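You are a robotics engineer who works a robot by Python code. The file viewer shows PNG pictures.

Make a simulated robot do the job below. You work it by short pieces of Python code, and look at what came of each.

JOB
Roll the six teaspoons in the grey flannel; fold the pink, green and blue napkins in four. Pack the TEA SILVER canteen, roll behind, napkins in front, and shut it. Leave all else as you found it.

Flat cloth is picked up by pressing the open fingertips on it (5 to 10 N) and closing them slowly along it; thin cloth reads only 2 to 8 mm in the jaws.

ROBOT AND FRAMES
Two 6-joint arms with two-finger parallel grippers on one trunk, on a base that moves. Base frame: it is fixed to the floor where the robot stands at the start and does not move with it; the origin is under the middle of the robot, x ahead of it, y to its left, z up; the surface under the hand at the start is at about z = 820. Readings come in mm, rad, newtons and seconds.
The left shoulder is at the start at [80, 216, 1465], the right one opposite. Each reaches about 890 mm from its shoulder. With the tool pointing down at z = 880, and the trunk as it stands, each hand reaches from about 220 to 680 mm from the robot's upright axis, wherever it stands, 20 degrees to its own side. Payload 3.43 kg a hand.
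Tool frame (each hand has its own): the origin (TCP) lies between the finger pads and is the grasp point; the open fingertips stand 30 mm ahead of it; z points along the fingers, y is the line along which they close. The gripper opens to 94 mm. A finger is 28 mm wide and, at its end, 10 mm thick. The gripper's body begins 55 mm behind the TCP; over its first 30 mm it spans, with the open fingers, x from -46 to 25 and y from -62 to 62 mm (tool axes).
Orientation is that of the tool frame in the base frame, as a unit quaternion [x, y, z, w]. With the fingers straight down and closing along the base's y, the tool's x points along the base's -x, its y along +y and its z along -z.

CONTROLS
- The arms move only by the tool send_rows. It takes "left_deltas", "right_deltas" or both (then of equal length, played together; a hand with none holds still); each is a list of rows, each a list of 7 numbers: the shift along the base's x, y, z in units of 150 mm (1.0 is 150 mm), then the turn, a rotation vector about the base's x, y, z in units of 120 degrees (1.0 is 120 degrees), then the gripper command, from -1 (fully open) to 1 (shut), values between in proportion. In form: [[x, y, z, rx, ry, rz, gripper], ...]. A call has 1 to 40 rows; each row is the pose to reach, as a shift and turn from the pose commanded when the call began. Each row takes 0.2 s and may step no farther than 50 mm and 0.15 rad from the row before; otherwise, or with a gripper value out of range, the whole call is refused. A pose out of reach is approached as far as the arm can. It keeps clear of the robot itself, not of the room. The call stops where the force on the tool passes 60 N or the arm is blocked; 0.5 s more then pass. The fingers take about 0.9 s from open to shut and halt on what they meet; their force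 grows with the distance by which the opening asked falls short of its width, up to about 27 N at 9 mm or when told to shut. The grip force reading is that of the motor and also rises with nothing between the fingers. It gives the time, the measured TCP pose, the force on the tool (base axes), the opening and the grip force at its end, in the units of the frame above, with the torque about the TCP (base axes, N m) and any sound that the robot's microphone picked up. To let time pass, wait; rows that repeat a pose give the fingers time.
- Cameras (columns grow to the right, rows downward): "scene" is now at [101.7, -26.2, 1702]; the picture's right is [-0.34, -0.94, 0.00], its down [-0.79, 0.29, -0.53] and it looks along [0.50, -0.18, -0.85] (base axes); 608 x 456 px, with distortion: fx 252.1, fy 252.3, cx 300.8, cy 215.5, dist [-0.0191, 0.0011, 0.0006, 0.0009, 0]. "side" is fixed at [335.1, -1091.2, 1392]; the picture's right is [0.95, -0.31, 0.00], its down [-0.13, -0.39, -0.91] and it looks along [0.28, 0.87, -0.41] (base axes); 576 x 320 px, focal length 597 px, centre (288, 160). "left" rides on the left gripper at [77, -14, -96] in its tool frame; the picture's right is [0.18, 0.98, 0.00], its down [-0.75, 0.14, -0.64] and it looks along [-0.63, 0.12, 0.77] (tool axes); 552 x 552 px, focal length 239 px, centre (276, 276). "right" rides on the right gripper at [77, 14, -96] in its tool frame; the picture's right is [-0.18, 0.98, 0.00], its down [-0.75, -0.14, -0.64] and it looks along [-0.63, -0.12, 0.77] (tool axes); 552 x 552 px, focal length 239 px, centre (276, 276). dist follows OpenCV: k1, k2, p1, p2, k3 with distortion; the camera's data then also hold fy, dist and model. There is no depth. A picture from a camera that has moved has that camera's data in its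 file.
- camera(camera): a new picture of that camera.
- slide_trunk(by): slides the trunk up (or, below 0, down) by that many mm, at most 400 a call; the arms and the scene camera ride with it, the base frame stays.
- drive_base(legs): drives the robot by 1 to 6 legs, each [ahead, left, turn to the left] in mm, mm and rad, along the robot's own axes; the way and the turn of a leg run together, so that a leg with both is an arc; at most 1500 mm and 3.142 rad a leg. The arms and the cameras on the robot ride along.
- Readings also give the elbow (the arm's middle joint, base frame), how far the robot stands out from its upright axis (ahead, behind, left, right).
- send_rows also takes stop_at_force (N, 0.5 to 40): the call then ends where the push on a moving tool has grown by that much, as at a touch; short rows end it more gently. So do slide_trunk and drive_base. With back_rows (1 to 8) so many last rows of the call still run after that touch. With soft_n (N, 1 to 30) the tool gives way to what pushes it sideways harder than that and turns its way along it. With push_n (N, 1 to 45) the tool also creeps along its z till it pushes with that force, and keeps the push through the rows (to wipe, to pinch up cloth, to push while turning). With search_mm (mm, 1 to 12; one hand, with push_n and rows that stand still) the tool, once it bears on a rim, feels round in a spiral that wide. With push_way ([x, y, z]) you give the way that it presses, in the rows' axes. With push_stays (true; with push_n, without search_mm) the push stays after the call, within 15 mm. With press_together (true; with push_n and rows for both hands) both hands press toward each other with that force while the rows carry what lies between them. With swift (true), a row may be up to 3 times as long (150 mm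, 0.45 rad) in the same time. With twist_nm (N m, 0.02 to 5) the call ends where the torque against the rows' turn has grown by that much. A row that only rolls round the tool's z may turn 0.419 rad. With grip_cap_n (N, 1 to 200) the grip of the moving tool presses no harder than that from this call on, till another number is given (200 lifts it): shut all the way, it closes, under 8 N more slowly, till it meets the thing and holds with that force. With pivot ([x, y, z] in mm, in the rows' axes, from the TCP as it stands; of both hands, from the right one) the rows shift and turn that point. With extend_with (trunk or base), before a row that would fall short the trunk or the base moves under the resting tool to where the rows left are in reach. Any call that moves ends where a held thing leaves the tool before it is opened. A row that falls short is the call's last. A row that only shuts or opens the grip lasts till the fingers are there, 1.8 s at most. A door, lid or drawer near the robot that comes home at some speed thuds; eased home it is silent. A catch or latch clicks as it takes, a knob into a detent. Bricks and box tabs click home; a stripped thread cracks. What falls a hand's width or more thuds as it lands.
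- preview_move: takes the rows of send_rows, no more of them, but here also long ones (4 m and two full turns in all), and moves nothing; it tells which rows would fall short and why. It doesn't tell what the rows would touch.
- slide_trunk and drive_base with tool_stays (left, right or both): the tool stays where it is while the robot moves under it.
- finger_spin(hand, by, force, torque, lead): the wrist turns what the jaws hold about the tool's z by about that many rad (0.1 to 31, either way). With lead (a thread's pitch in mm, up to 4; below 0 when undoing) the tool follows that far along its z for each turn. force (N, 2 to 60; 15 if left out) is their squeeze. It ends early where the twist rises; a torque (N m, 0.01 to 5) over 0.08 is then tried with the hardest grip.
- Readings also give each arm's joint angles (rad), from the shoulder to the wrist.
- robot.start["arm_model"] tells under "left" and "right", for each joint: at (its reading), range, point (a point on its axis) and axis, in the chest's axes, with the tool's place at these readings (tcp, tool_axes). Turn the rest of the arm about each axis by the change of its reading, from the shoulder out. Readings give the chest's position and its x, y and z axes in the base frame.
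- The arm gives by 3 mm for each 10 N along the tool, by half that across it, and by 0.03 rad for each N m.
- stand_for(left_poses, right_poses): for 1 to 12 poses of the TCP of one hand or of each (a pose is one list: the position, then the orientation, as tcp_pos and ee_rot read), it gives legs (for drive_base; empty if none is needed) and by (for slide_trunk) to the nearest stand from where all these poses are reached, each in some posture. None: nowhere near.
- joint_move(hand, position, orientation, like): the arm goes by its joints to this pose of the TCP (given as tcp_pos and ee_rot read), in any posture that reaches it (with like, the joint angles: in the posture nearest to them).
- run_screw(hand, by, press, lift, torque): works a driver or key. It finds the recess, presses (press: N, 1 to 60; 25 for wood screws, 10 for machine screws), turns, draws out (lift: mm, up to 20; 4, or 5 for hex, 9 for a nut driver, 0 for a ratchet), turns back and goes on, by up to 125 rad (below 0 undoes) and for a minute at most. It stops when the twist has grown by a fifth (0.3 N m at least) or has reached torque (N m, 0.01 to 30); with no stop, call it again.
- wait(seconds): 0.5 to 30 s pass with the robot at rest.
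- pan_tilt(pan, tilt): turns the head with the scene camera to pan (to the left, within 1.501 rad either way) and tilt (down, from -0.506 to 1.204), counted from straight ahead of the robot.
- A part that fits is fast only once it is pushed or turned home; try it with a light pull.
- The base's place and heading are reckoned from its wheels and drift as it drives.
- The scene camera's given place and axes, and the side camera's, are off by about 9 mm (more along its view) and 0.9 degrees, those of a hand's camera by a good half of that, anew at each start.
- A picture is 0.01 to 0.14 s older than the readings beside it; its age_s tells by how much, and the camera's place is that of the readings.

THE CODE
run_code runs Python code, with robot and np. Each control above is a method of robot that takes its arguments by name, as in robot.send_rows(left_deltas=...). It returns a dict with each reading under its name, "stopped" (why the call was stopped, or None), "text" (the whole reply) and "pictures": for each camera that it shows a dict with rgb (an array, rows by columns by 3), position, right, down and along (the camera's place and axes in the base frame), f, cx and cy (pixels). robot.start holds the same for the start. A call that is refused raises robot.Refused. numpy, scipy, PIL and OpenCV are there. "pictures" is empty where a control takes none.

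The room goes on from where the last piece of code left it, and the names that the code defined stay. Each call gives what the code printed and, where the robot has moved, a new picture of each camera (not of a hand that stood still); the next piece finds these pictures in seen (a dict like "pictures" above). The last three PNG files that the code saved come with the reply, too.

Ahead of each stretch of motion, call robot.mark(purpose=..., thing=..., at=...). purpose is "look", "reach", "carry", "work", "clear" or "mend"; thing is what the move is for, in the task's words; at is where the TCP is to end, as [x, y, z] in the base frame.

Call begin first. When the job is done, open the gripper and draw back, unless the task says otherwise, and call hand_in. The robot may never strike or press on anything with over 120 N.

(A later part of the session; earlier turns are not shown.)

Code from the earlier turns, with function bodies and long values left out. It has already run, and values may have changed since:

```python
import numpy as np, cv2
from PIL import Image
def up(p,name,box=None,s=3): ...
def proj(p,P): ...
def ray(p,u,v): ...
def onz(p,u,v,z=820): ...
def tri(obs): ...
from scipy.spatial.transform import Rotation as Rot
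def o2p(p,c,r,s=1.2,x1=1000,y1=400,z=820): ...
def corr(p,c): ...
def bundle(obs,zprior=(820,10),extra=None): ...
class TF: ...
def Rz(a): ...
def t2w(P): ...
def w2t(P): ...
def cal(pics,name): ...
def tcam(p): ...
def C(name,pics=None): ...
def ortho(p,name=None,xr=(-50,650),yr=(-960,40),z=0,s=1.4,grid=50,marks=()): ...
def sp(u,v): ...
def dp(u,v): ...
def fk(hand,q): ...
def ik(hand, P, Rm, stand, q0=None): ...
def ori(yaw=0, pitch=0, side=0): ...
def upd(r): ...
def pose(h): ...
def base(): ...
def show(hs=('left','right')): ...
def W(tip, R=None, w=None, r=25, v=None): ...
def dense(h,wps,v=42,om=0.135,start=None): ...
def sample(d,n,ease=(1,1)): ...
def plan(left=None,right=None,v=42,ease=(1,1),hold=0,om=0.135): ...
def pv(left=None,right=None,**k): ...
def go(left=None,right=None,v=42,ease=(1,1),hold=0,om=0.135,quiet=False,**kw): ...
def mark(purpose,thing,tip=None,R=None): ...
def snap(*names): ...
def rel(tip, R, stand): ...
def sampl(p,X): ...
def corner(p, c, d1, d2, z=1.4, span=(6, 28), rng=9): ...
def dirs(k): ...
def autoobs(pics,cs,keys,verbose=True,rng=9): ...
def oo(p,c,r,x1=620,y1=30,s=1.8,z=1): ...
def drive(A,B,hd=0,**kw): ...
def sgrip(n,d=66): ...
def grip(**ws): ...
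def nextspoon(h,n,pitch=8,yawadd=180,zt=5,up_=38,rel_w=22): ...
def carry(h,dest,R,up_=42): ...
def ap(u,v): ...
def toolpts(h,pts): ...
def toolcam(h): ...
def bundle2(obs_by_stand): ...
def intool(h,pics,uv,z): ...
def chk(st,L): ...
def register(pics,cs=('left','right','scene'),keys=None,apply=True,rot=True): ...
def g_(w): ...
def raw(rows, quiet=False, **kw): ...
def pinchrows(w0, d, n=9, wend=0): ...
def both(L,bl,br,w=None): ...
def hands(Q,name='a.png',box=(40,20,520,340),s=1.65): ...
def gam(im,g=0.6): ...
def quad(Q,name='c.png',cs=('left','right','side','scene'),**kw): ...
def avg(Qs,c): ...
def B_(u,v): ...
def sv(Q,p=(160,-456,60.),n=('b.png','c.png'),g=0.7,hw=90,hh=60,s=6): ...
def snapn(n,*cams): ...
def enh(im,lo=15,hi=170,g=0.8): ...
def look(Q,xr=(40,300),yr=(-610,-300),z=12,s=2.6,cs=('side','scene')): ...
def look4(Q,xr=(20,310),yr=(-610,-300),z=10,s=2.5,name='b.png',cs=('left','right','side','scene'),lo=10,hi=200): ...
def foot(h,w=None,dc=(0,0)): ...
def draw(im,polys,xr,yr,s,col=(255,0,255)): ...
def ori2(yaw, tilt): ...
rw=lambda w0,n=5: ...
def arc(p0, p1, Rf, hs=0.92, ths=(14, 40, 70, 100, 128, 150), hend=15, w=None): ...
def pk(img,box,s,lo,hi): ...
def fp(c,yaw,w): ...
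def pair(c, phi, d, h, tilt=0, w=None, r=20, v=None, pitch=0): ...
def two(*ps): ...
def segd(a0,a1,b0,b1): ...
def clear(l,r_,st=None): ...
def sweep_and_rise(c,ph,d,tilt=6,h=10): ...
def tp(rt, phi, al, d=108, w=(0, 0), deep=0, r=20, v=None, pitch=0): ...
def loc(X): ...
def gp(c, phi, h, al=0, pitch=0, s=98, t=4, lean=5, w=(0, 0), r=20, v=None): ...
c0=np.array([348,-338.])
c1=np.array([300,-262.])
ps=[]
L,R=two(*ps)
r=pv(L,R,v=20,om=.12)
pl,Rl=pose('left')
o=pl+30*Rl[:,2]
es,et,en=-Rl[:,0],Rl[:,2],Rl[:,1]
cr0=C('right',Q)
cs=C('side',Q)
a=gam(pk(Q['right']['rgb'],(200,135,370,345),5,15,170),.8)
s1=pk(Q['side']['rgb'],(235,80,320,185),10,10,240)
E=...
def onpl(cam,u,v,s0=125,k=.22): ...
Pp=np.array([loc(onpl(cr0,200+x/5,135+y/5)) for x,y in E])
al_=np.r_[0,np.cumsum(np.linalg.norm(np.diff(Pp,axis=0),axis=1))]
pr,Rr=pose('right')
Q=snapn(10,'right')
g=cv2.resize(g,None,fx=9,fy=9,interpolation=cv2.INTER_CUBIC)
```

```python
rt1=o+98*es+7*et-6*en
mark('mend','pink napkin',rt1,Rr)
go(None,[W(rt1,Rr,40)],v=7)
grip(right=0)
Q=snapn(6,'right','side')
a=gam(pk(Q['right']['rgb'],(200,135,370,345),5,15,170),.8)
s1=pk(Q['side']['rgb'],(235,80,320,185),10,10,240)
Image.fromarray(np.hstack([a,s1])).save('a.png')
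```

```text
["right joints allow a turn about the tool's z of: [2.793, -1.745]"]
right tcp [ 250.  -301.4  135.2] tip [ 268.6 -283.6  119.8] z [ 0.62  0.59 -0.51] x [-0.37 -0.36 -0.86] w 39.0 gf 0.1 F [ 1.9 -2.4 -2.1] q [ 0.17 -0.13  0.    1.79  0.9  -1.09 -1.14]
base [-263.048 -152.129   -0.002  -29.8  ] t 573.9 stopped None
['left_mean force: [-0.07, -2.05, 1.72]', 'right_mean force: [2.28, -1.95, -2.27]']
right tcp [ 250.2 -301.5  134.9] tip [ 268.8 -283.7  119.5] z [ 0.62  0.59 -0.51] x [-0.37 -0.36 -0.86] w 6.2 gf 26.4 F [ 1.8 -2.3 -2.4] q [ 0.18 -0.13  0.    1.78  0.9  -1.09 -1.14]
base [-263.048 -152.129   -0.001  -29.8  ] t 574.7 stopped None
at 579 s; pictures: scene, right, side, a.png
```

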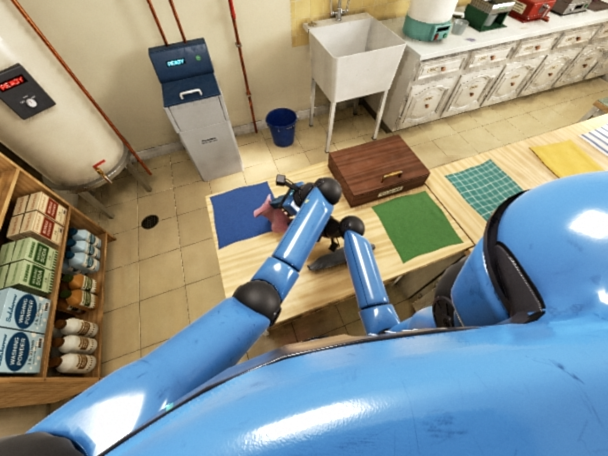

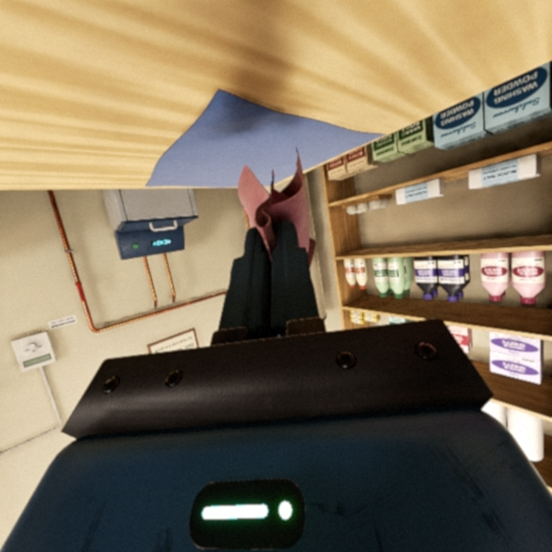

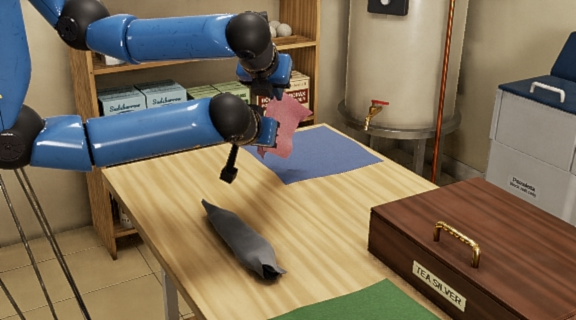

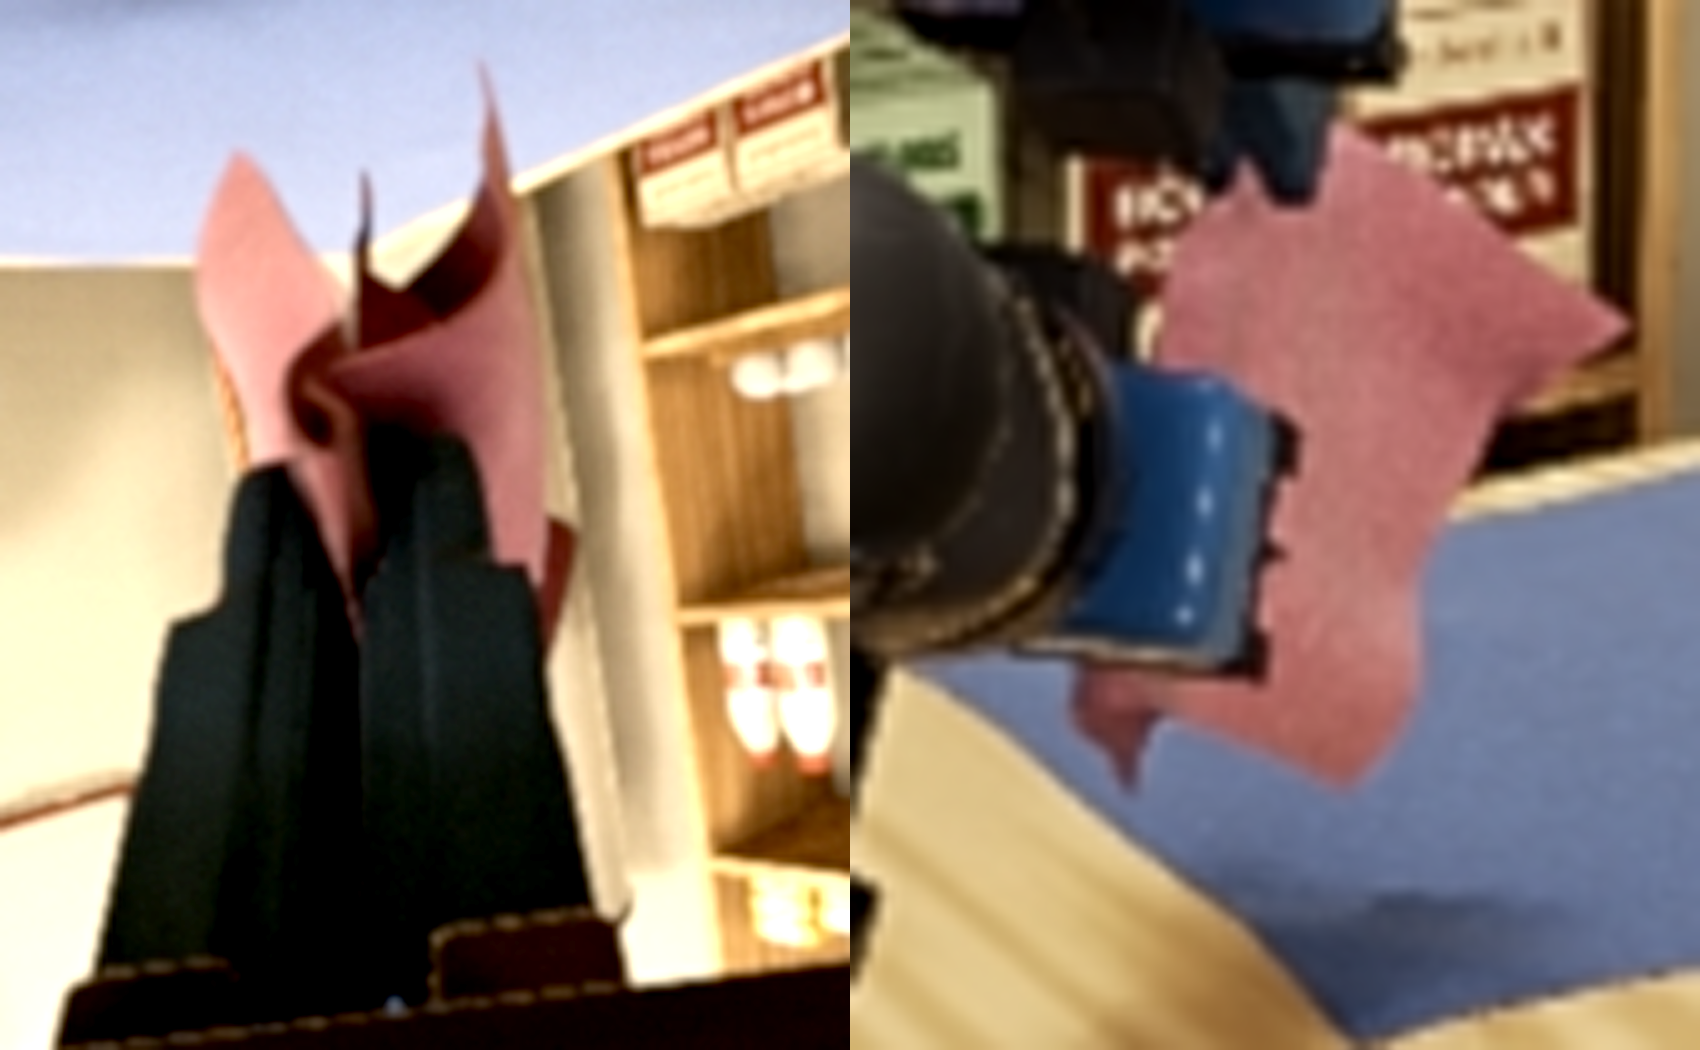

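```python
m0=(o+rt1)/2;c1=np.array([355,-338.])
ps=[]
for k in (.25,.5,.75,1):
    ang=np.radians(4+(-3-4)*k)
    ps.append(gp(m0[:2]+(c1-m0[:2])*k,46*(1-k),m0[2]+(128-m0[2])*k,al=48+(2-48)*k,pitch=18*k,s=98.3*np.cos(ang),t=98.3*np.sin(ang),lean=11-5*k))
print([clear(*p)[0] for p in ps]);L,R=two(*ps);r=pv(L,R,v=20,om=.12)
assert 'every row' in r['text']
mark('carry','pink napkin',R[-1]['tip'],R[-1]['R'])
go(L,R,v=20,om=.12)
Q=snapn(4,'left','right','side','scene')
hands(Q,'a.png',box=(150,100,400,340),s=3.4)
s1=pk(Q['side']['rgb'],(285,130,360,210),12,10,220)
s2=pk(Q['scene']['rgb'],(275,180,335,235),14,10,220)
Image.fromarray(np.hstack([s1,np.vstack([s2,np.zeros((s1.shape[0]-s2.shape[0],s2.shape[1],3),np.uint8)])])).save('b.png')
```

```text
[115, 113, 111, 109]
11 rows: every row is in reach
["left joints allow a turn about the tool's z of: [2.094, -3.84]", "right joints allow a turn about the tool's z of: [2.443, -1.222]"]
left tcp [ 346.5 -289.   156. ] tip [ 355.9 -288.1  127.5] z [ 0.31  0.03 -0.95] x [0.01 1.   0.03] w 3.1 gf 26.6 F [-0.5  0.2  1.3] q [-0.66  0.71  0.    0.94 -0.22 -1.41 -0.91]
right tcp [ 345.1 -391.3  157.7] tip [ 354.4 -387.2  129.5] z [ 0.31  0.14 -0.94] x [ 0.03 -0.99 -0.13] w 2.1 gf 27.0 F [ 0.7 -0.1 -0.6] q [ 0.11  0.33  0.    1.57  0.17 -1.6  -1.66]
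base [-263.048 -152.129   -0.001  -29.8  ] t 584.9 stopped None
at 585 s; pictures: scene, right, left, side, a.png, b.png
```

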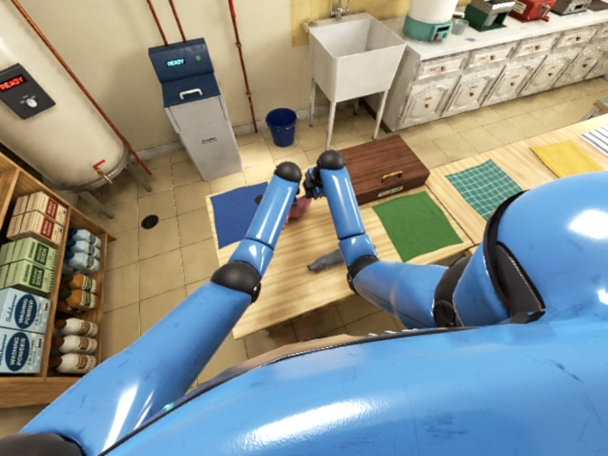

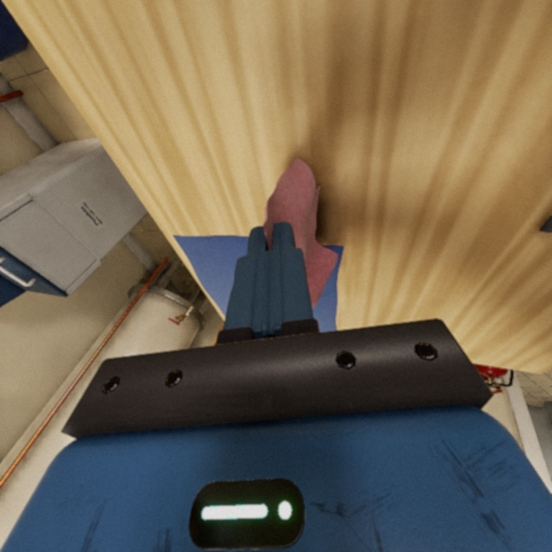

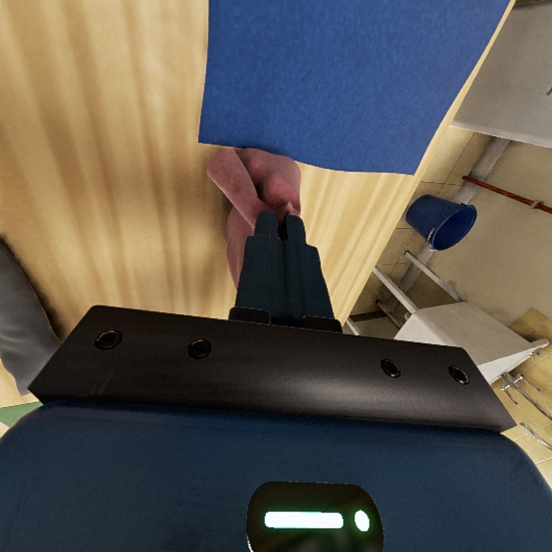

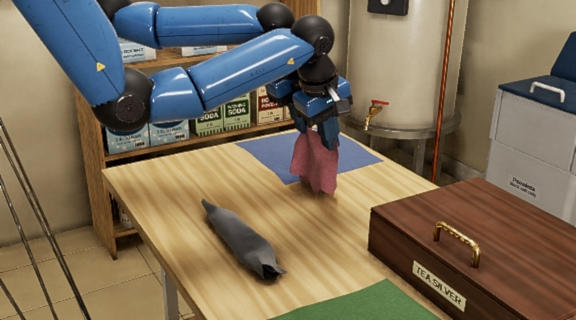

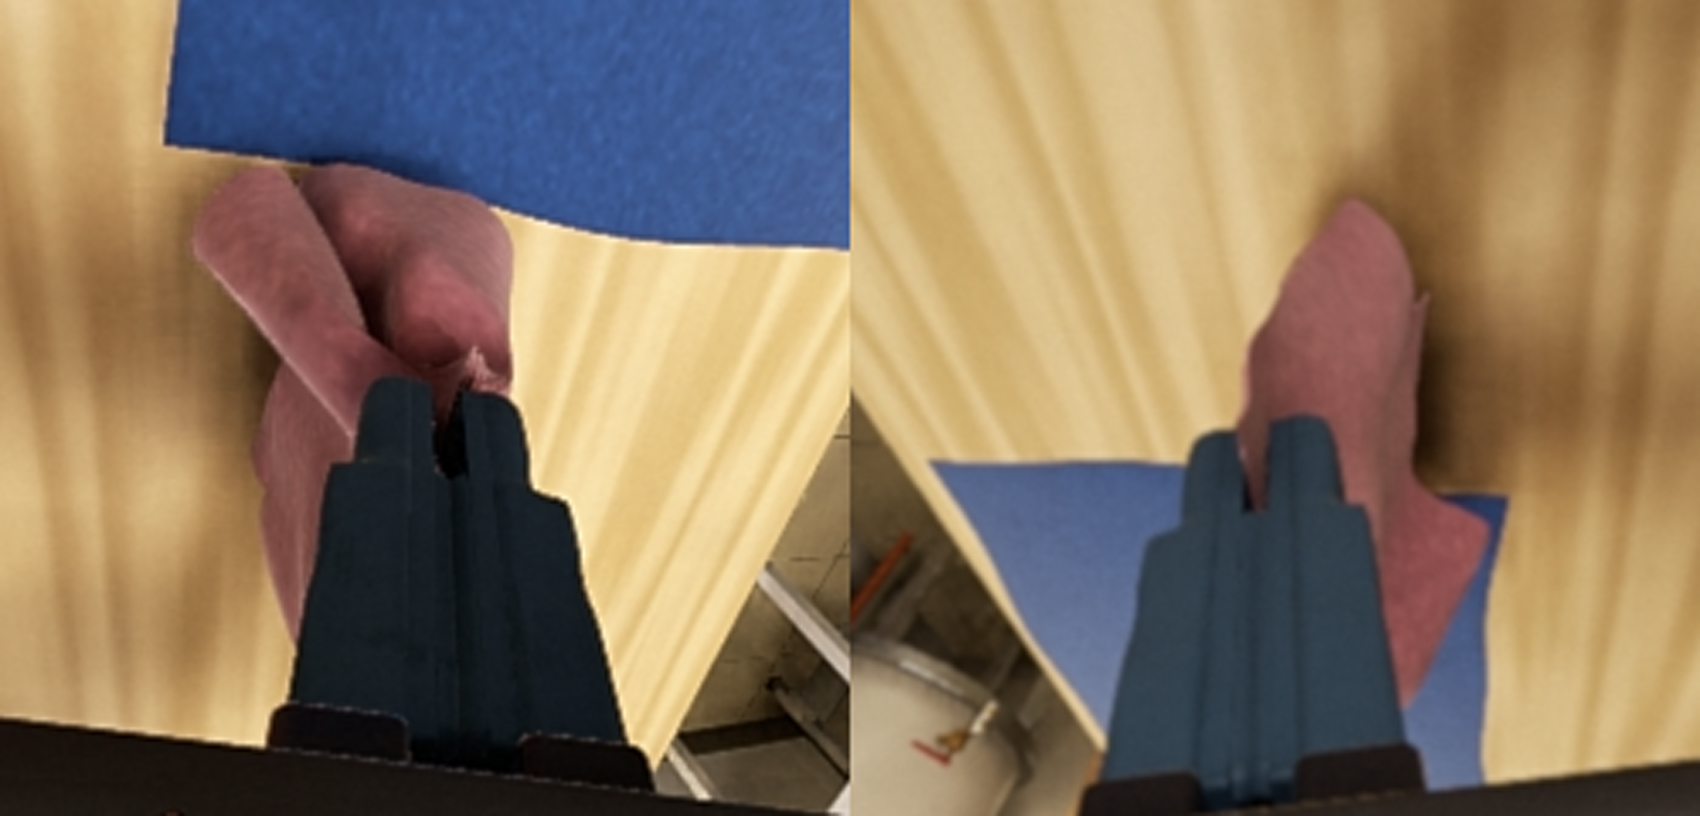

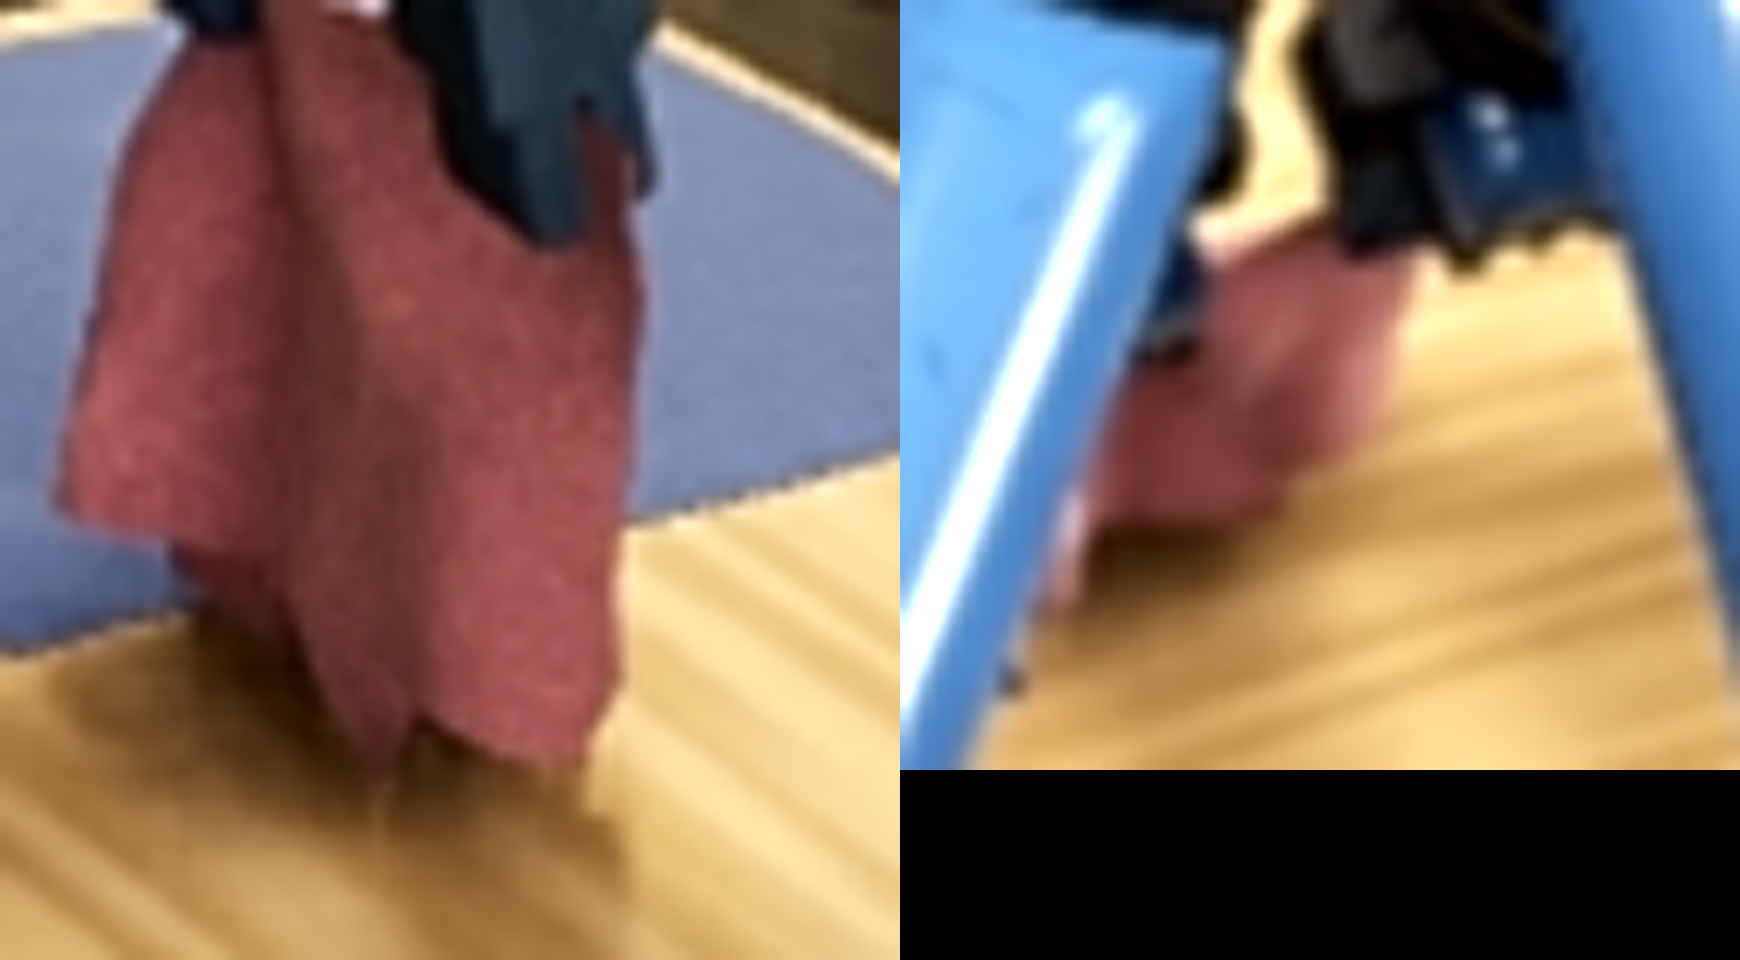

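```python
cs,cr,cl,cc=[C(c,Q) for c in ('side','right','left','scene')]
print('outer',tri([(cs,333,193.8),(cr,298,158.2)]))
print('inner',tri([(cs,317,194.6),(cr,320,186.2)]))
print('near fold',tri([(cs,289.7,172.5),(cr,338,256),(cl,207,169)]))
Q=snapn(8,'right','left')
Image.fromarray(np.hstack([gam(pk(Q['left']['rgb'],(195,135,320,290),6,10,190),.8),gam(pk(Q['right']['rgb'],(235,145,350,300),6,15,190),.9)])).save('a.png')
```

```text
outer (array([ 358.862, -393.844,   29.176]), [array([0.5, 0. ]), array([0.9, 0.6])])
inner (array([ 344.252, -359.242,   15.177]), [array([0.4, 0.1]), array([0.7, 0.7])])
near fold (array([ 326.13 , -281.348,   34.46 ]), [array([0.4, 1. ]), array([-0.4,  2.1]), array([-0.6,  0.7])])
at 585 s; pictures: a.png
```

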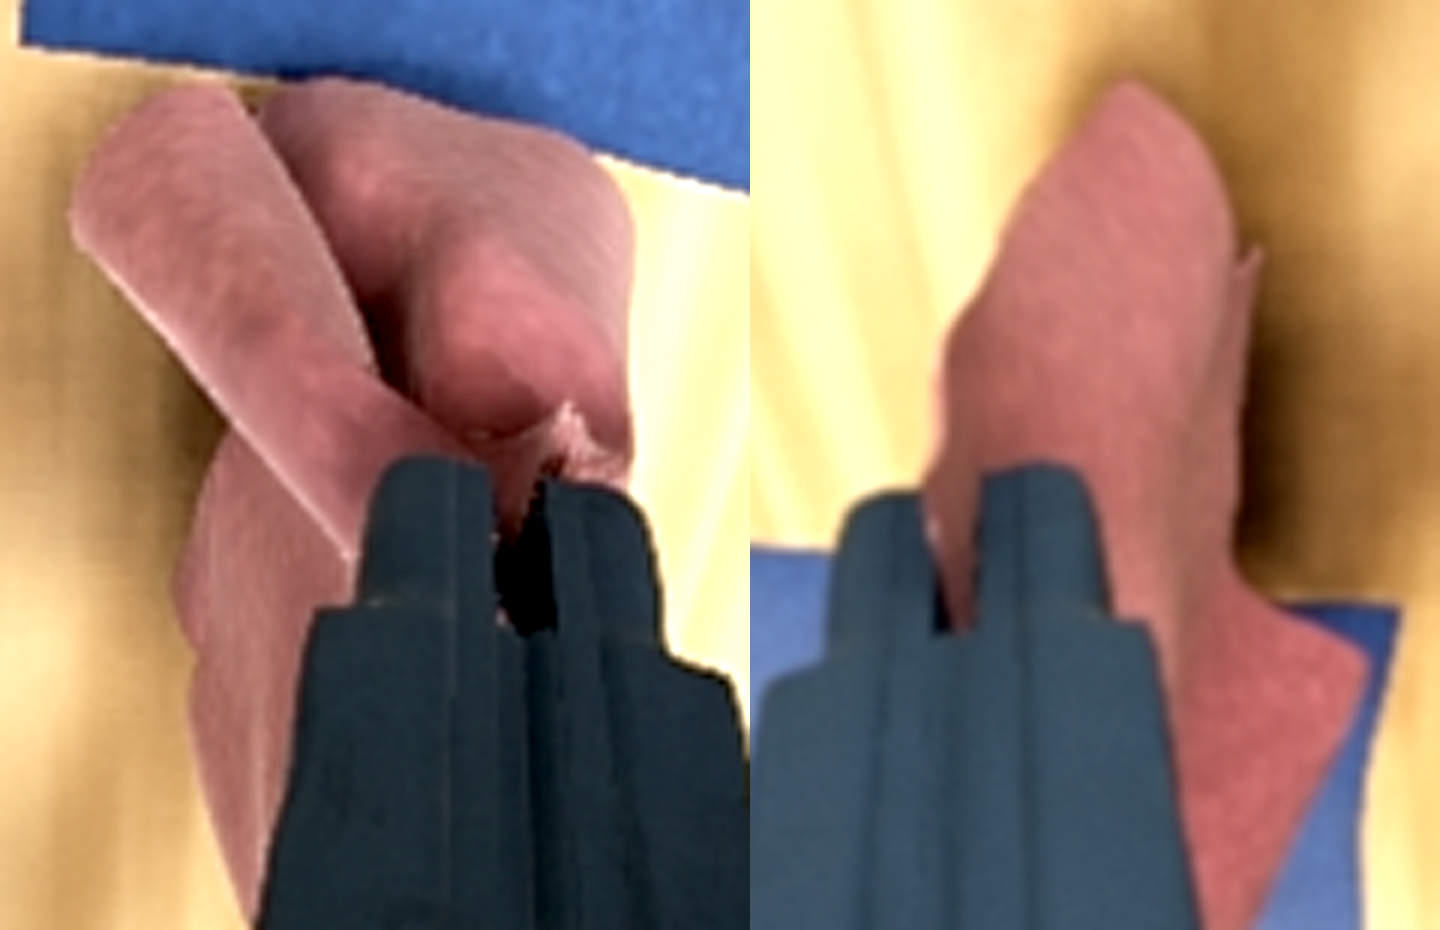

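```python
c0=np.array([355,-338.]);c1=np.array([298,-260.])
ps=[]
for k in (.25,.5,.75,1):
    ang=np.radians(-3+(4+3)*k)
    ps.append(gp(c0+(c1-c0)*k,50*k,128+(162-128)*k,al=2+52*k,pitch=18*(1-k),s=98.3*np.cos(ang),t=98.3*np.sin(ang),lean=6+3*k))
print([clear(*p) for p in ps]);L,R=two(*ps);r=pv(L,R,v=20,om=.125)
assert 'every row' in r['text']
mark('mend','pink napkin',R[-1]['tip'],R[-1]['R'])
go(L,R,v=20,om=.125)
grip(right=30)
pl,Rl=pose('left');o=pl+30*Rl[:,2];es,et,en=-Rl[:,0],Rl[:,2],Rl[:,1]
Q=snapn(6,'right','side');cr0=C('right',Q);cs=C('side',Q)
a=gam(pk(Q['right']['rgb'],(215,135,345,275),7,5,150),.6)
s1=pk(Q['side']['rgb'],(235,80,320,178),10,10,240)
Image.fromarray(np.hstack([a,s1])).save('a.png')
```

```text
[(110, (0, array([ 0.84, -1.53, -1.14])), (0, array([ 1.61, -1.6 , -1.43]))), (111, (0, array([ 0.84, -1.62, -1.34])), (0, array([ 1.68, -1.5 , -1.24]))), (113, (0, array([ 0.94, -1.67, -1.52])), (0, array([ 1.75, -1.29, -1.13]))), (114, (0, array([ 1.09, -1.65, -1.67])), (0, array([ 1.76, -0.96, -1.14])))]
12 rows: every row is in reach
["left joints allow a turn about the tool's z of: [1.222, -4.538]", "right joints allow a turn about the tool's z of: [2.618, -1.745]"]
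left tcp [ 299.4 -259.5  221.4] tip [ 317.9 -243.8  203.9] z [ 0.62  0.52 -0.58] x [0.44 0.38 0.81] w 3.1 gf 27.0 F [-0.   0.9  1.5] q [-0.88  0.6   0.    1.1  -0.95 -1.66 -1.66]
right tcp [ 257.1 -294.3  133.3] tip [ 277.5 -277.   119.7] z [ 0.68  0.57 -0.45] x [-0.35 -0.29 -0.89] w 2.1 gf 26.5 F [ 2.  -2.2 -0.9] q [ 0.14 -0.15  0.    1.76  0.95 -0.96 -1.14]
base [-263.048 -152.129   -0.002  -29.8  ] t 588.2 stopped None
['left_mean force: [-0.81, 0.02, 1.3]', 'right_mean force: [2.55, -1.67, -1.19]']
right tcp [ 257.3 -294.5  133.3] tip [ 277.7 -277.3  119.7] z [ 0.68  0.57 -0.45] x [-0.35 -0.29 -0.89] w 30.2 gf 0.0 F [ 2.1 -2.2 -1.3] q [ 0.14 -0.15  0.    1.76  0.95 -0.96 -1.14]
base [-263.048 -152.129   -0.002  -29.8  ] t 589.2 stopped None
at 590 s; pictures: scene, right, left, side, a.png
```

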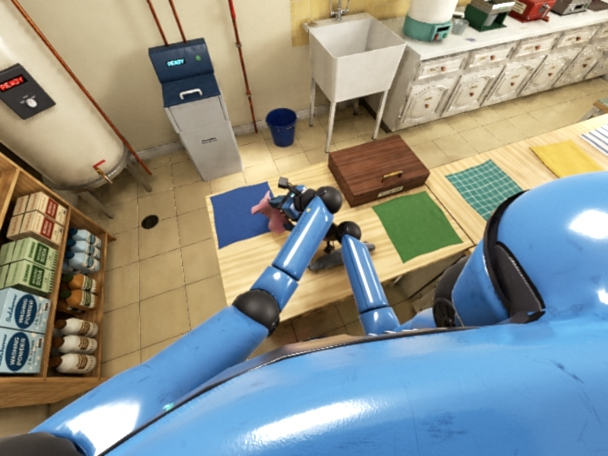

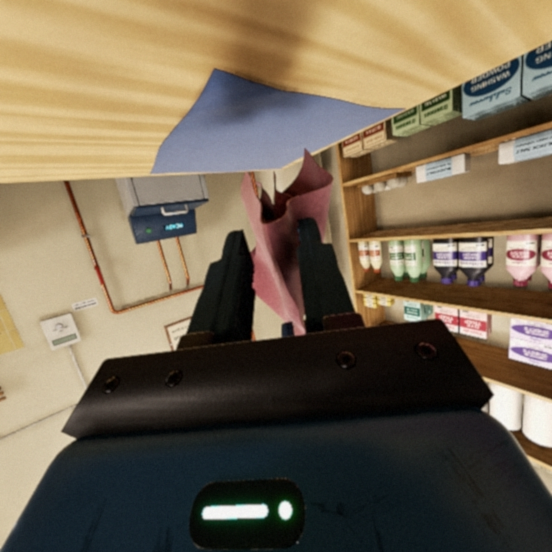

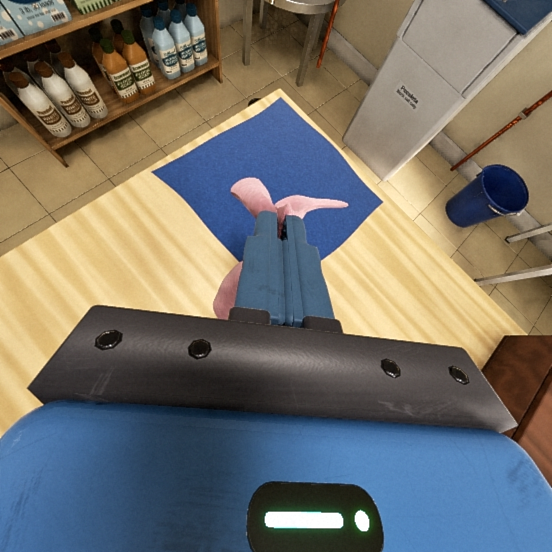

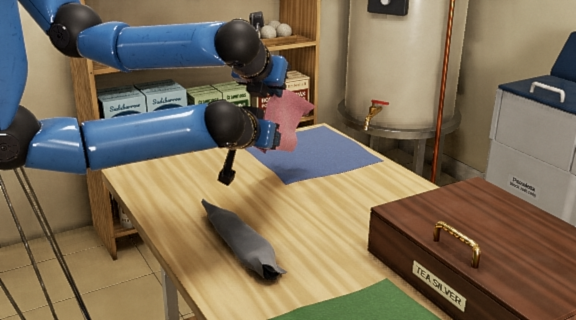

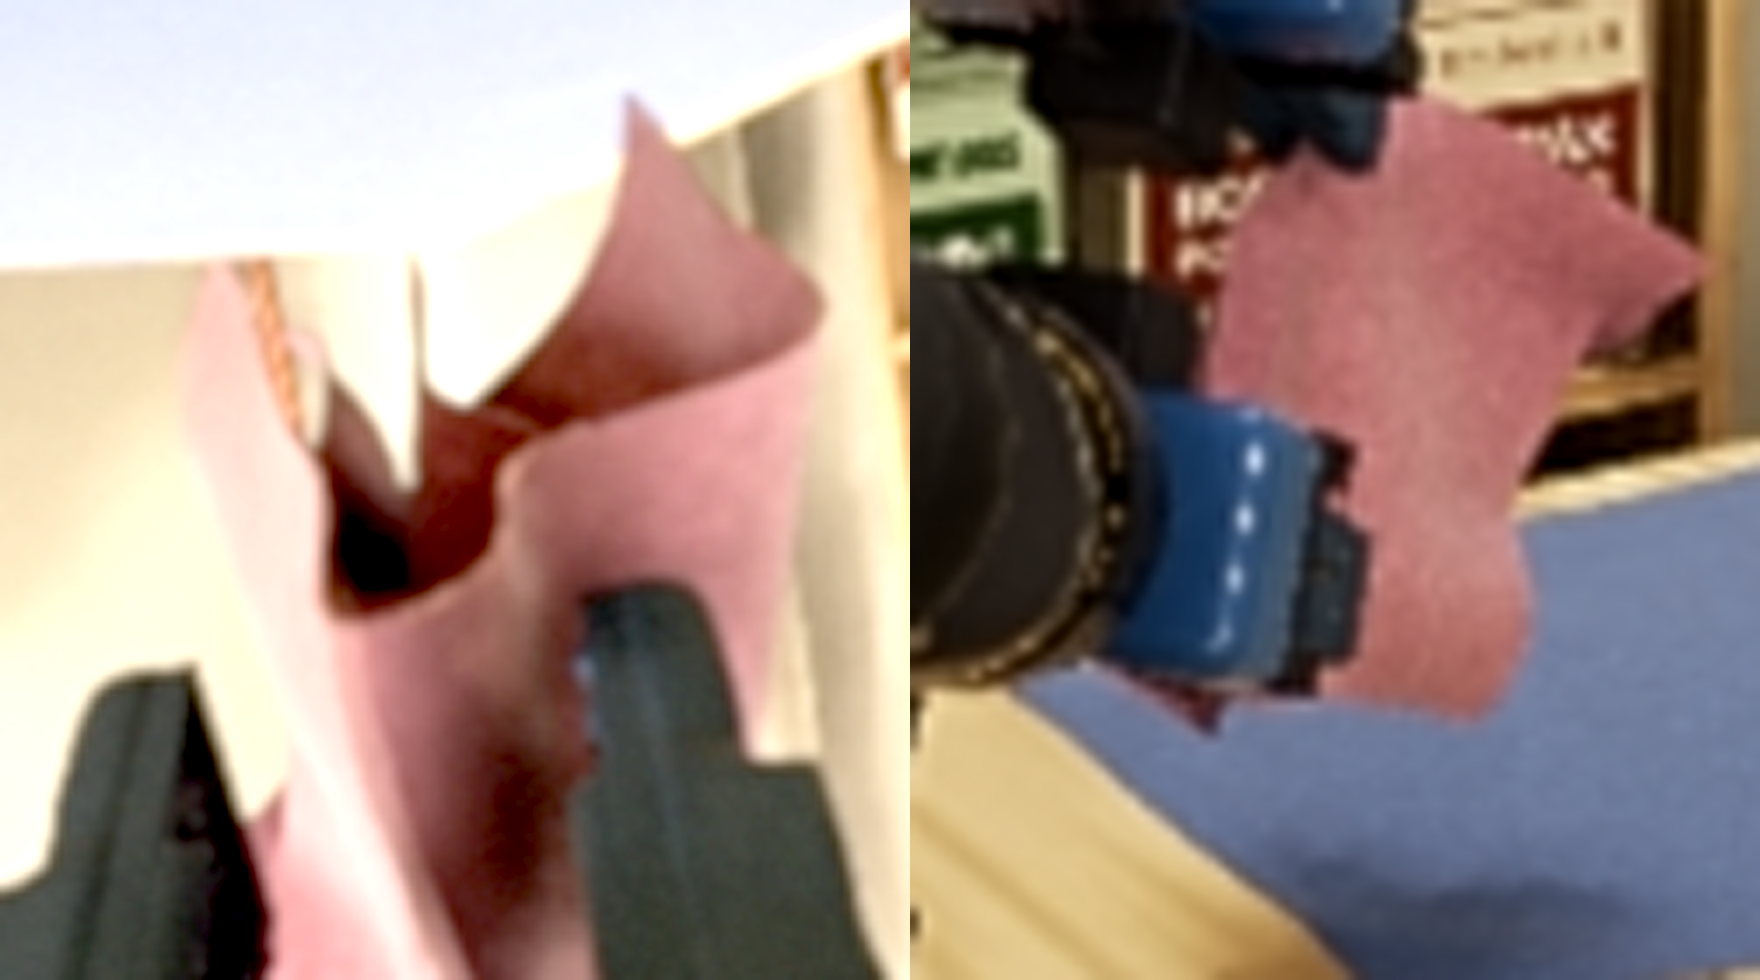

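```python
E=[(215,262),(300,440),(325,520),(328,600),(350,618),(440,585),(490,545),(500,470),(540,435),(700,390),(815,330),(822,295),(720,205),(632,93)]
for nm,ob in (('near corner',[(cs,235+(1213-910)/10,80+74),(cr0,215+632/7,135+93/7)]),('far corner',[(cs,235+(1480-910)/10,80+72),(cr0,215+215/7,135+262/7)])):
    X,e=tri(ob);print(nm,loc(X),e)
Pp=np.array([loc(onpl(cr0,215+x/7,135+y/7,126,.17)) for x,y in E]);al_=np.r_[0,np.cumsum(np.linalg.norm(np.diff(Pp,axis=0),axis=1))]
for p_,a_ in zip(Pp,al_):print(p_,round(a_))
pr,Rr=pose('right');print('tip',loc(pr+30*Rr[:,2]))
d=ray(cr0,215+415/7,135+255/7)
for k in (200,220,240,260): X=cr0['position']+k*d;print(loc(X),np.linalg.norm(loc(X)+[12,25,0]).round())
Q=snapn(10,'right')
g=Q['right']['rgb'][160:240,245:315].astype(float)
g=cv2.resize(g,None,fx=11,fy=11,interpolation=cv2.INTER_CUBIC)
Image.fromarray((255*np.clip(g/70,0,1)**.7).astype(np.uint8)).save('a.png')
```

```text
near corner [113.5  94.3 -31.4] [array([0.2, 0.4]), array([0.9, 1. ])]
far corner [ 98.4 107.3  22.5] [array([0.2, 0.6]), array([1. , 1.3])]
[112.6  78.6  18.2] 0
[122.4  21.2   5.7] 60
[125.3   4.2   3. ] 77
[127.5  -9.1   2.3] 91
[128.1 -12.4   0.7] 94
[127.7 -10.   -5.5] 101
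[126.9  -5.4  -9.2] 107
[124.8   7.1 -10.6] 120
[123.9  12.3 -14. ] 126
[123.5  14.9 -26.9] 139
[122.1  22.7 -37.4] 152
[120.9  30.2 -39.4] 160
[115.7  60.8 -35.4] 191
[106.8 113.2 -32.4] 245
tip [98.6  7.1  0.2]
[110.4  75.   -4. ] 158.0
[101.9  93.1  -3.1] 164.0
[ 93.4 111.2  -2.2] 172.0
[ 84.9 129.2  -1.2] 182.0
at 590 s; pictures: a.png
```

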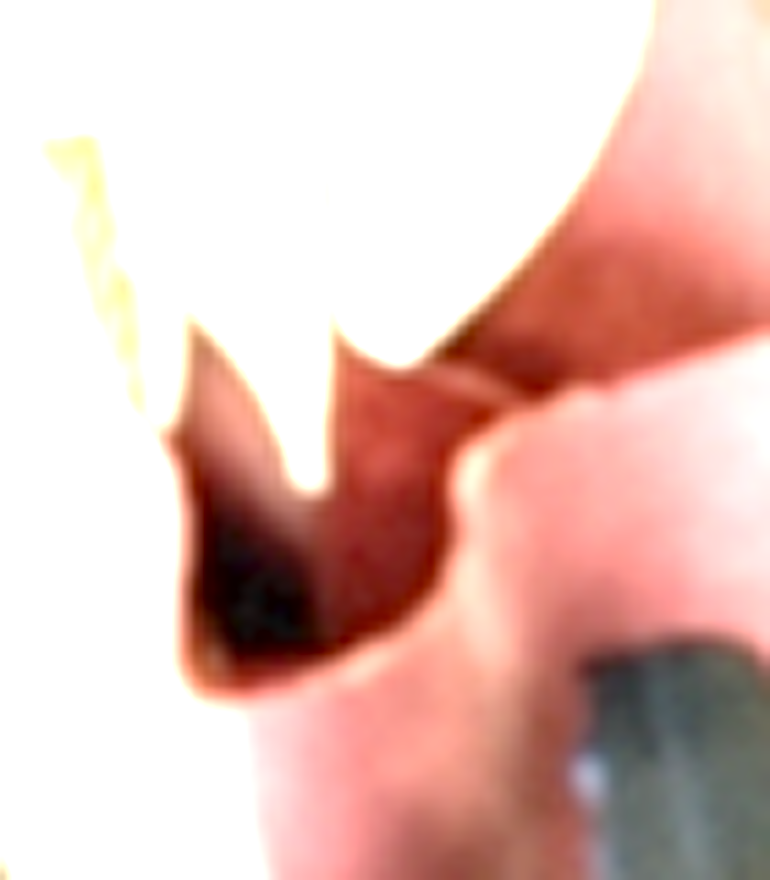

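```python
rt1=o+95*es+13*et-3*en
mark('mend','pink napkin',rt1,Rr)
go(None,[W(rt1,Rr,22)],v=4)
grip(right=0,grip_cap_n=9)
Q=snapn(3,'right','side')
a=gam(pk(Q['right']['rgb'],(215,135,345,275),7,5,150),.6)
s1=pk(Q['side']['rgb'],(235,80,320,178),10,10,240)
Image.fromarray(np.hstack([a,s1])).save('a.png')
```

```text
["right joints allow a turn about the tool's z of: [4.014, -1.745]"]
right tcp [ 260.5 -287.   133.1] tip [ 280.9 -269.8  119.5] z [ 0.68  0.57 -0.45] x [-0.35 -0.29 -0.89] w 22.1 gf 0.1 F [ 1.3 -2.5 -2.4] q [ 0.12 -0.14  0.    1.75  0.94 -0.94 -1.13]
base [-263.048 -152.129   -0.002  -29.8  ] t 590.7 stopped None
['left_mean force: [-0.66, -0.12, 1.48]', 'right_mean force: [2.23, -1.62, -1.53]']
right tcp [ 260.1 -287.   132.6] tip [ 280.5 -269.8  119.1] z [ 0.68  0.57 -0.45] x [-0.35 -0.29 -0.89] w 6.2 gf 25.0 F [ 2.6 -1.4 -1.1] q [ 0.12 -0.14  0.    1.75  0.94 -0.94 -1.14]
base [-263.048 -152.129   -0.002  -29.8  ] t 592.4 stopped None
at 594 s; pictures: scene, right, side, a.png
```

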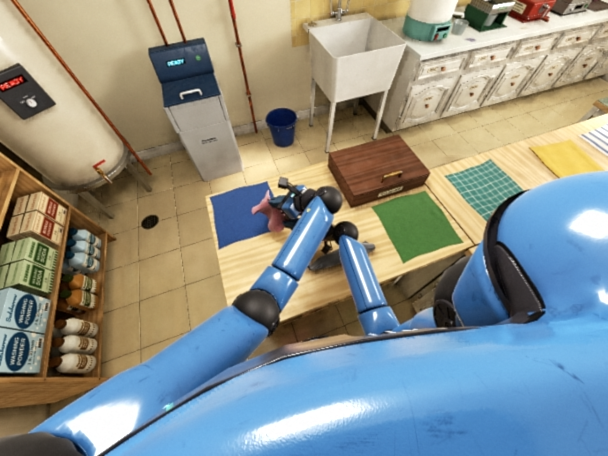

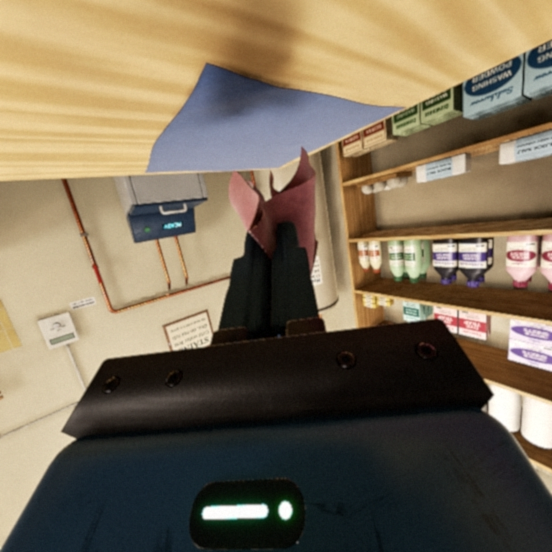

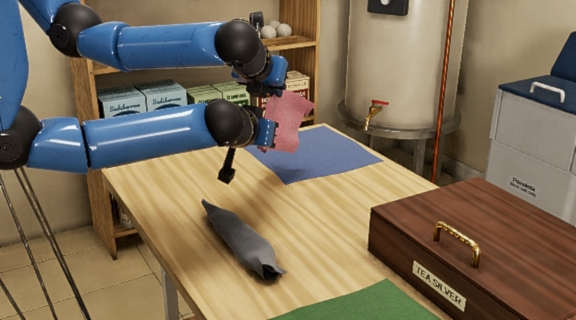

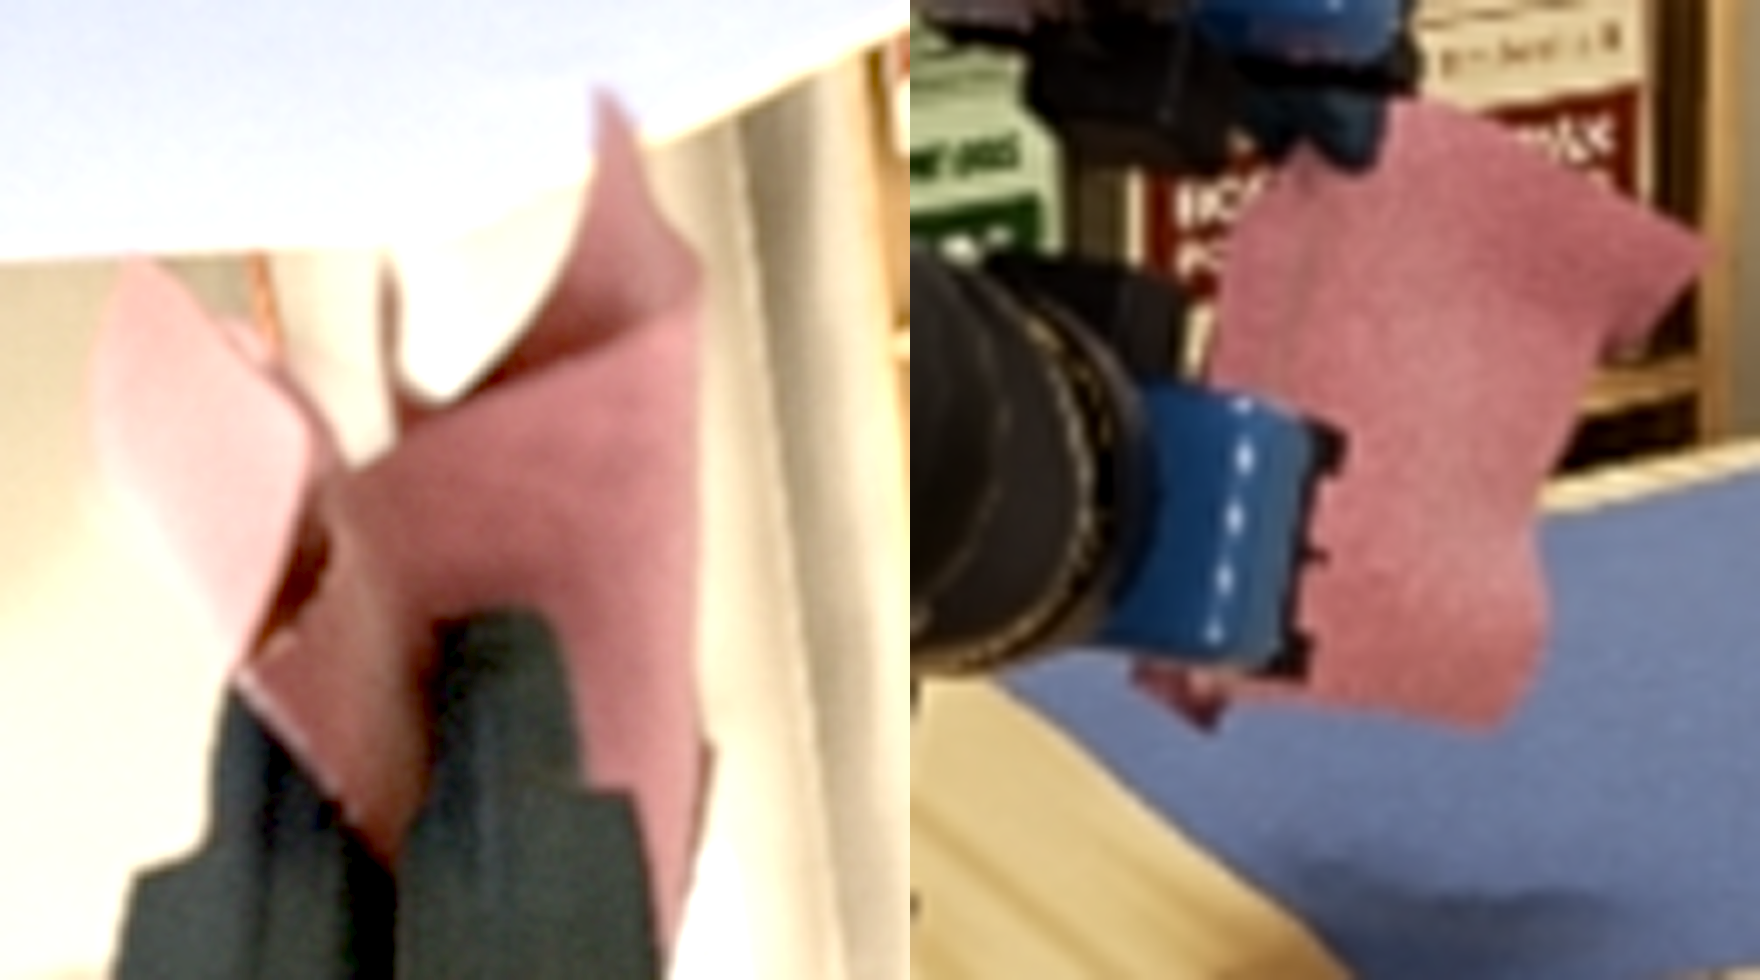

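```python
r=robot.camera(camera='right');print({k:v for k,v in r.items() if 'width' in k or 'finger' in k or k=='t'});print(r['text'][:900])
```

```text
{}
taken
at 594 s; pictures: none, as the robot has not moved
```

```python
upd(robot.wait(seconds=0.5));show()
```

```text
left tcp [ 298.9 -259.1  221. ] tip [ 317.6 -243.6  203.4] z [ 0.62  0.52 -0.59] x [0.45 0.38 0.81] w 3.1 gf 27.0 F [-0.7  0.1  1.4] q [-0.88  0.6   0.    1.11 -0.95 -1.66 -1.67]
right tcp [ 260.3 -287.2  132.8] tip [ 280.8 -270.   119.3] z [ 0.68  0.57 -0.45] x [-0.35 -0.29 -0.89] w 6.2 gf 25.6 F [ 2.3 -1.7 -1.6] q [ 0.12 -0.14  0.    1.75  0.94 -0.94 -1.13]
base [-263.048 -152.129   -0.001  -29.8  ] t 594.3 stopped None
at 594 s; pictures: scene, side
```

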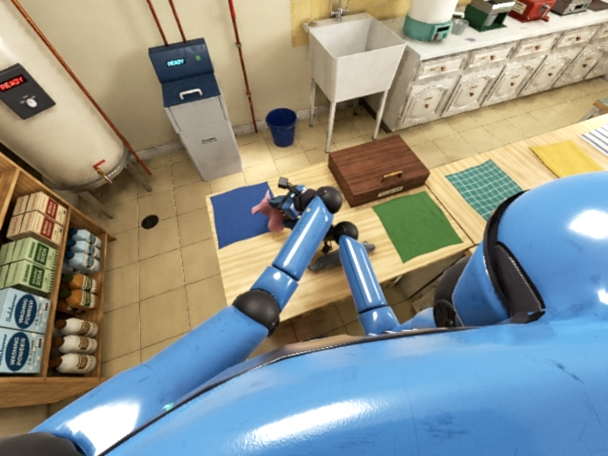

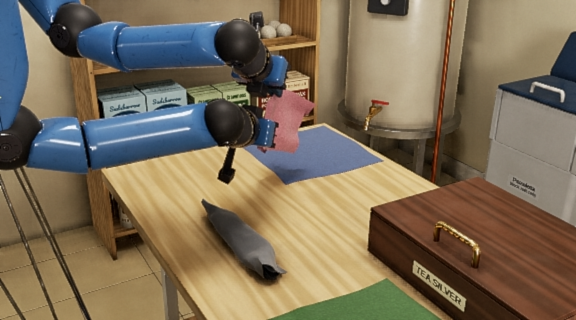

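```python
grip(right=3.5,grip_cap_n=200)
```

```text
['left_mean force: [-0.67, -0.17, 1.47]', 'right_mean force: [2.62, -1.29, -1.5]']
right tcp [ 260.3 -287.2  132.8] tip [ 280.8 -270.   119.3] z [ 0.68  0.57 -0.45] x [-0.35 -0.29 -0.89] w 6.2 gf 25.3 F [ 2.3 -1.7 -1.4] q [ 0.12 -0.14  0.    1.75  0.94 -0.94 -1.13]
base [-263.048 -152.129   -0.001  -29.8  ] t 594.7 stopped None
at 595 s; pictures: scene, side
```

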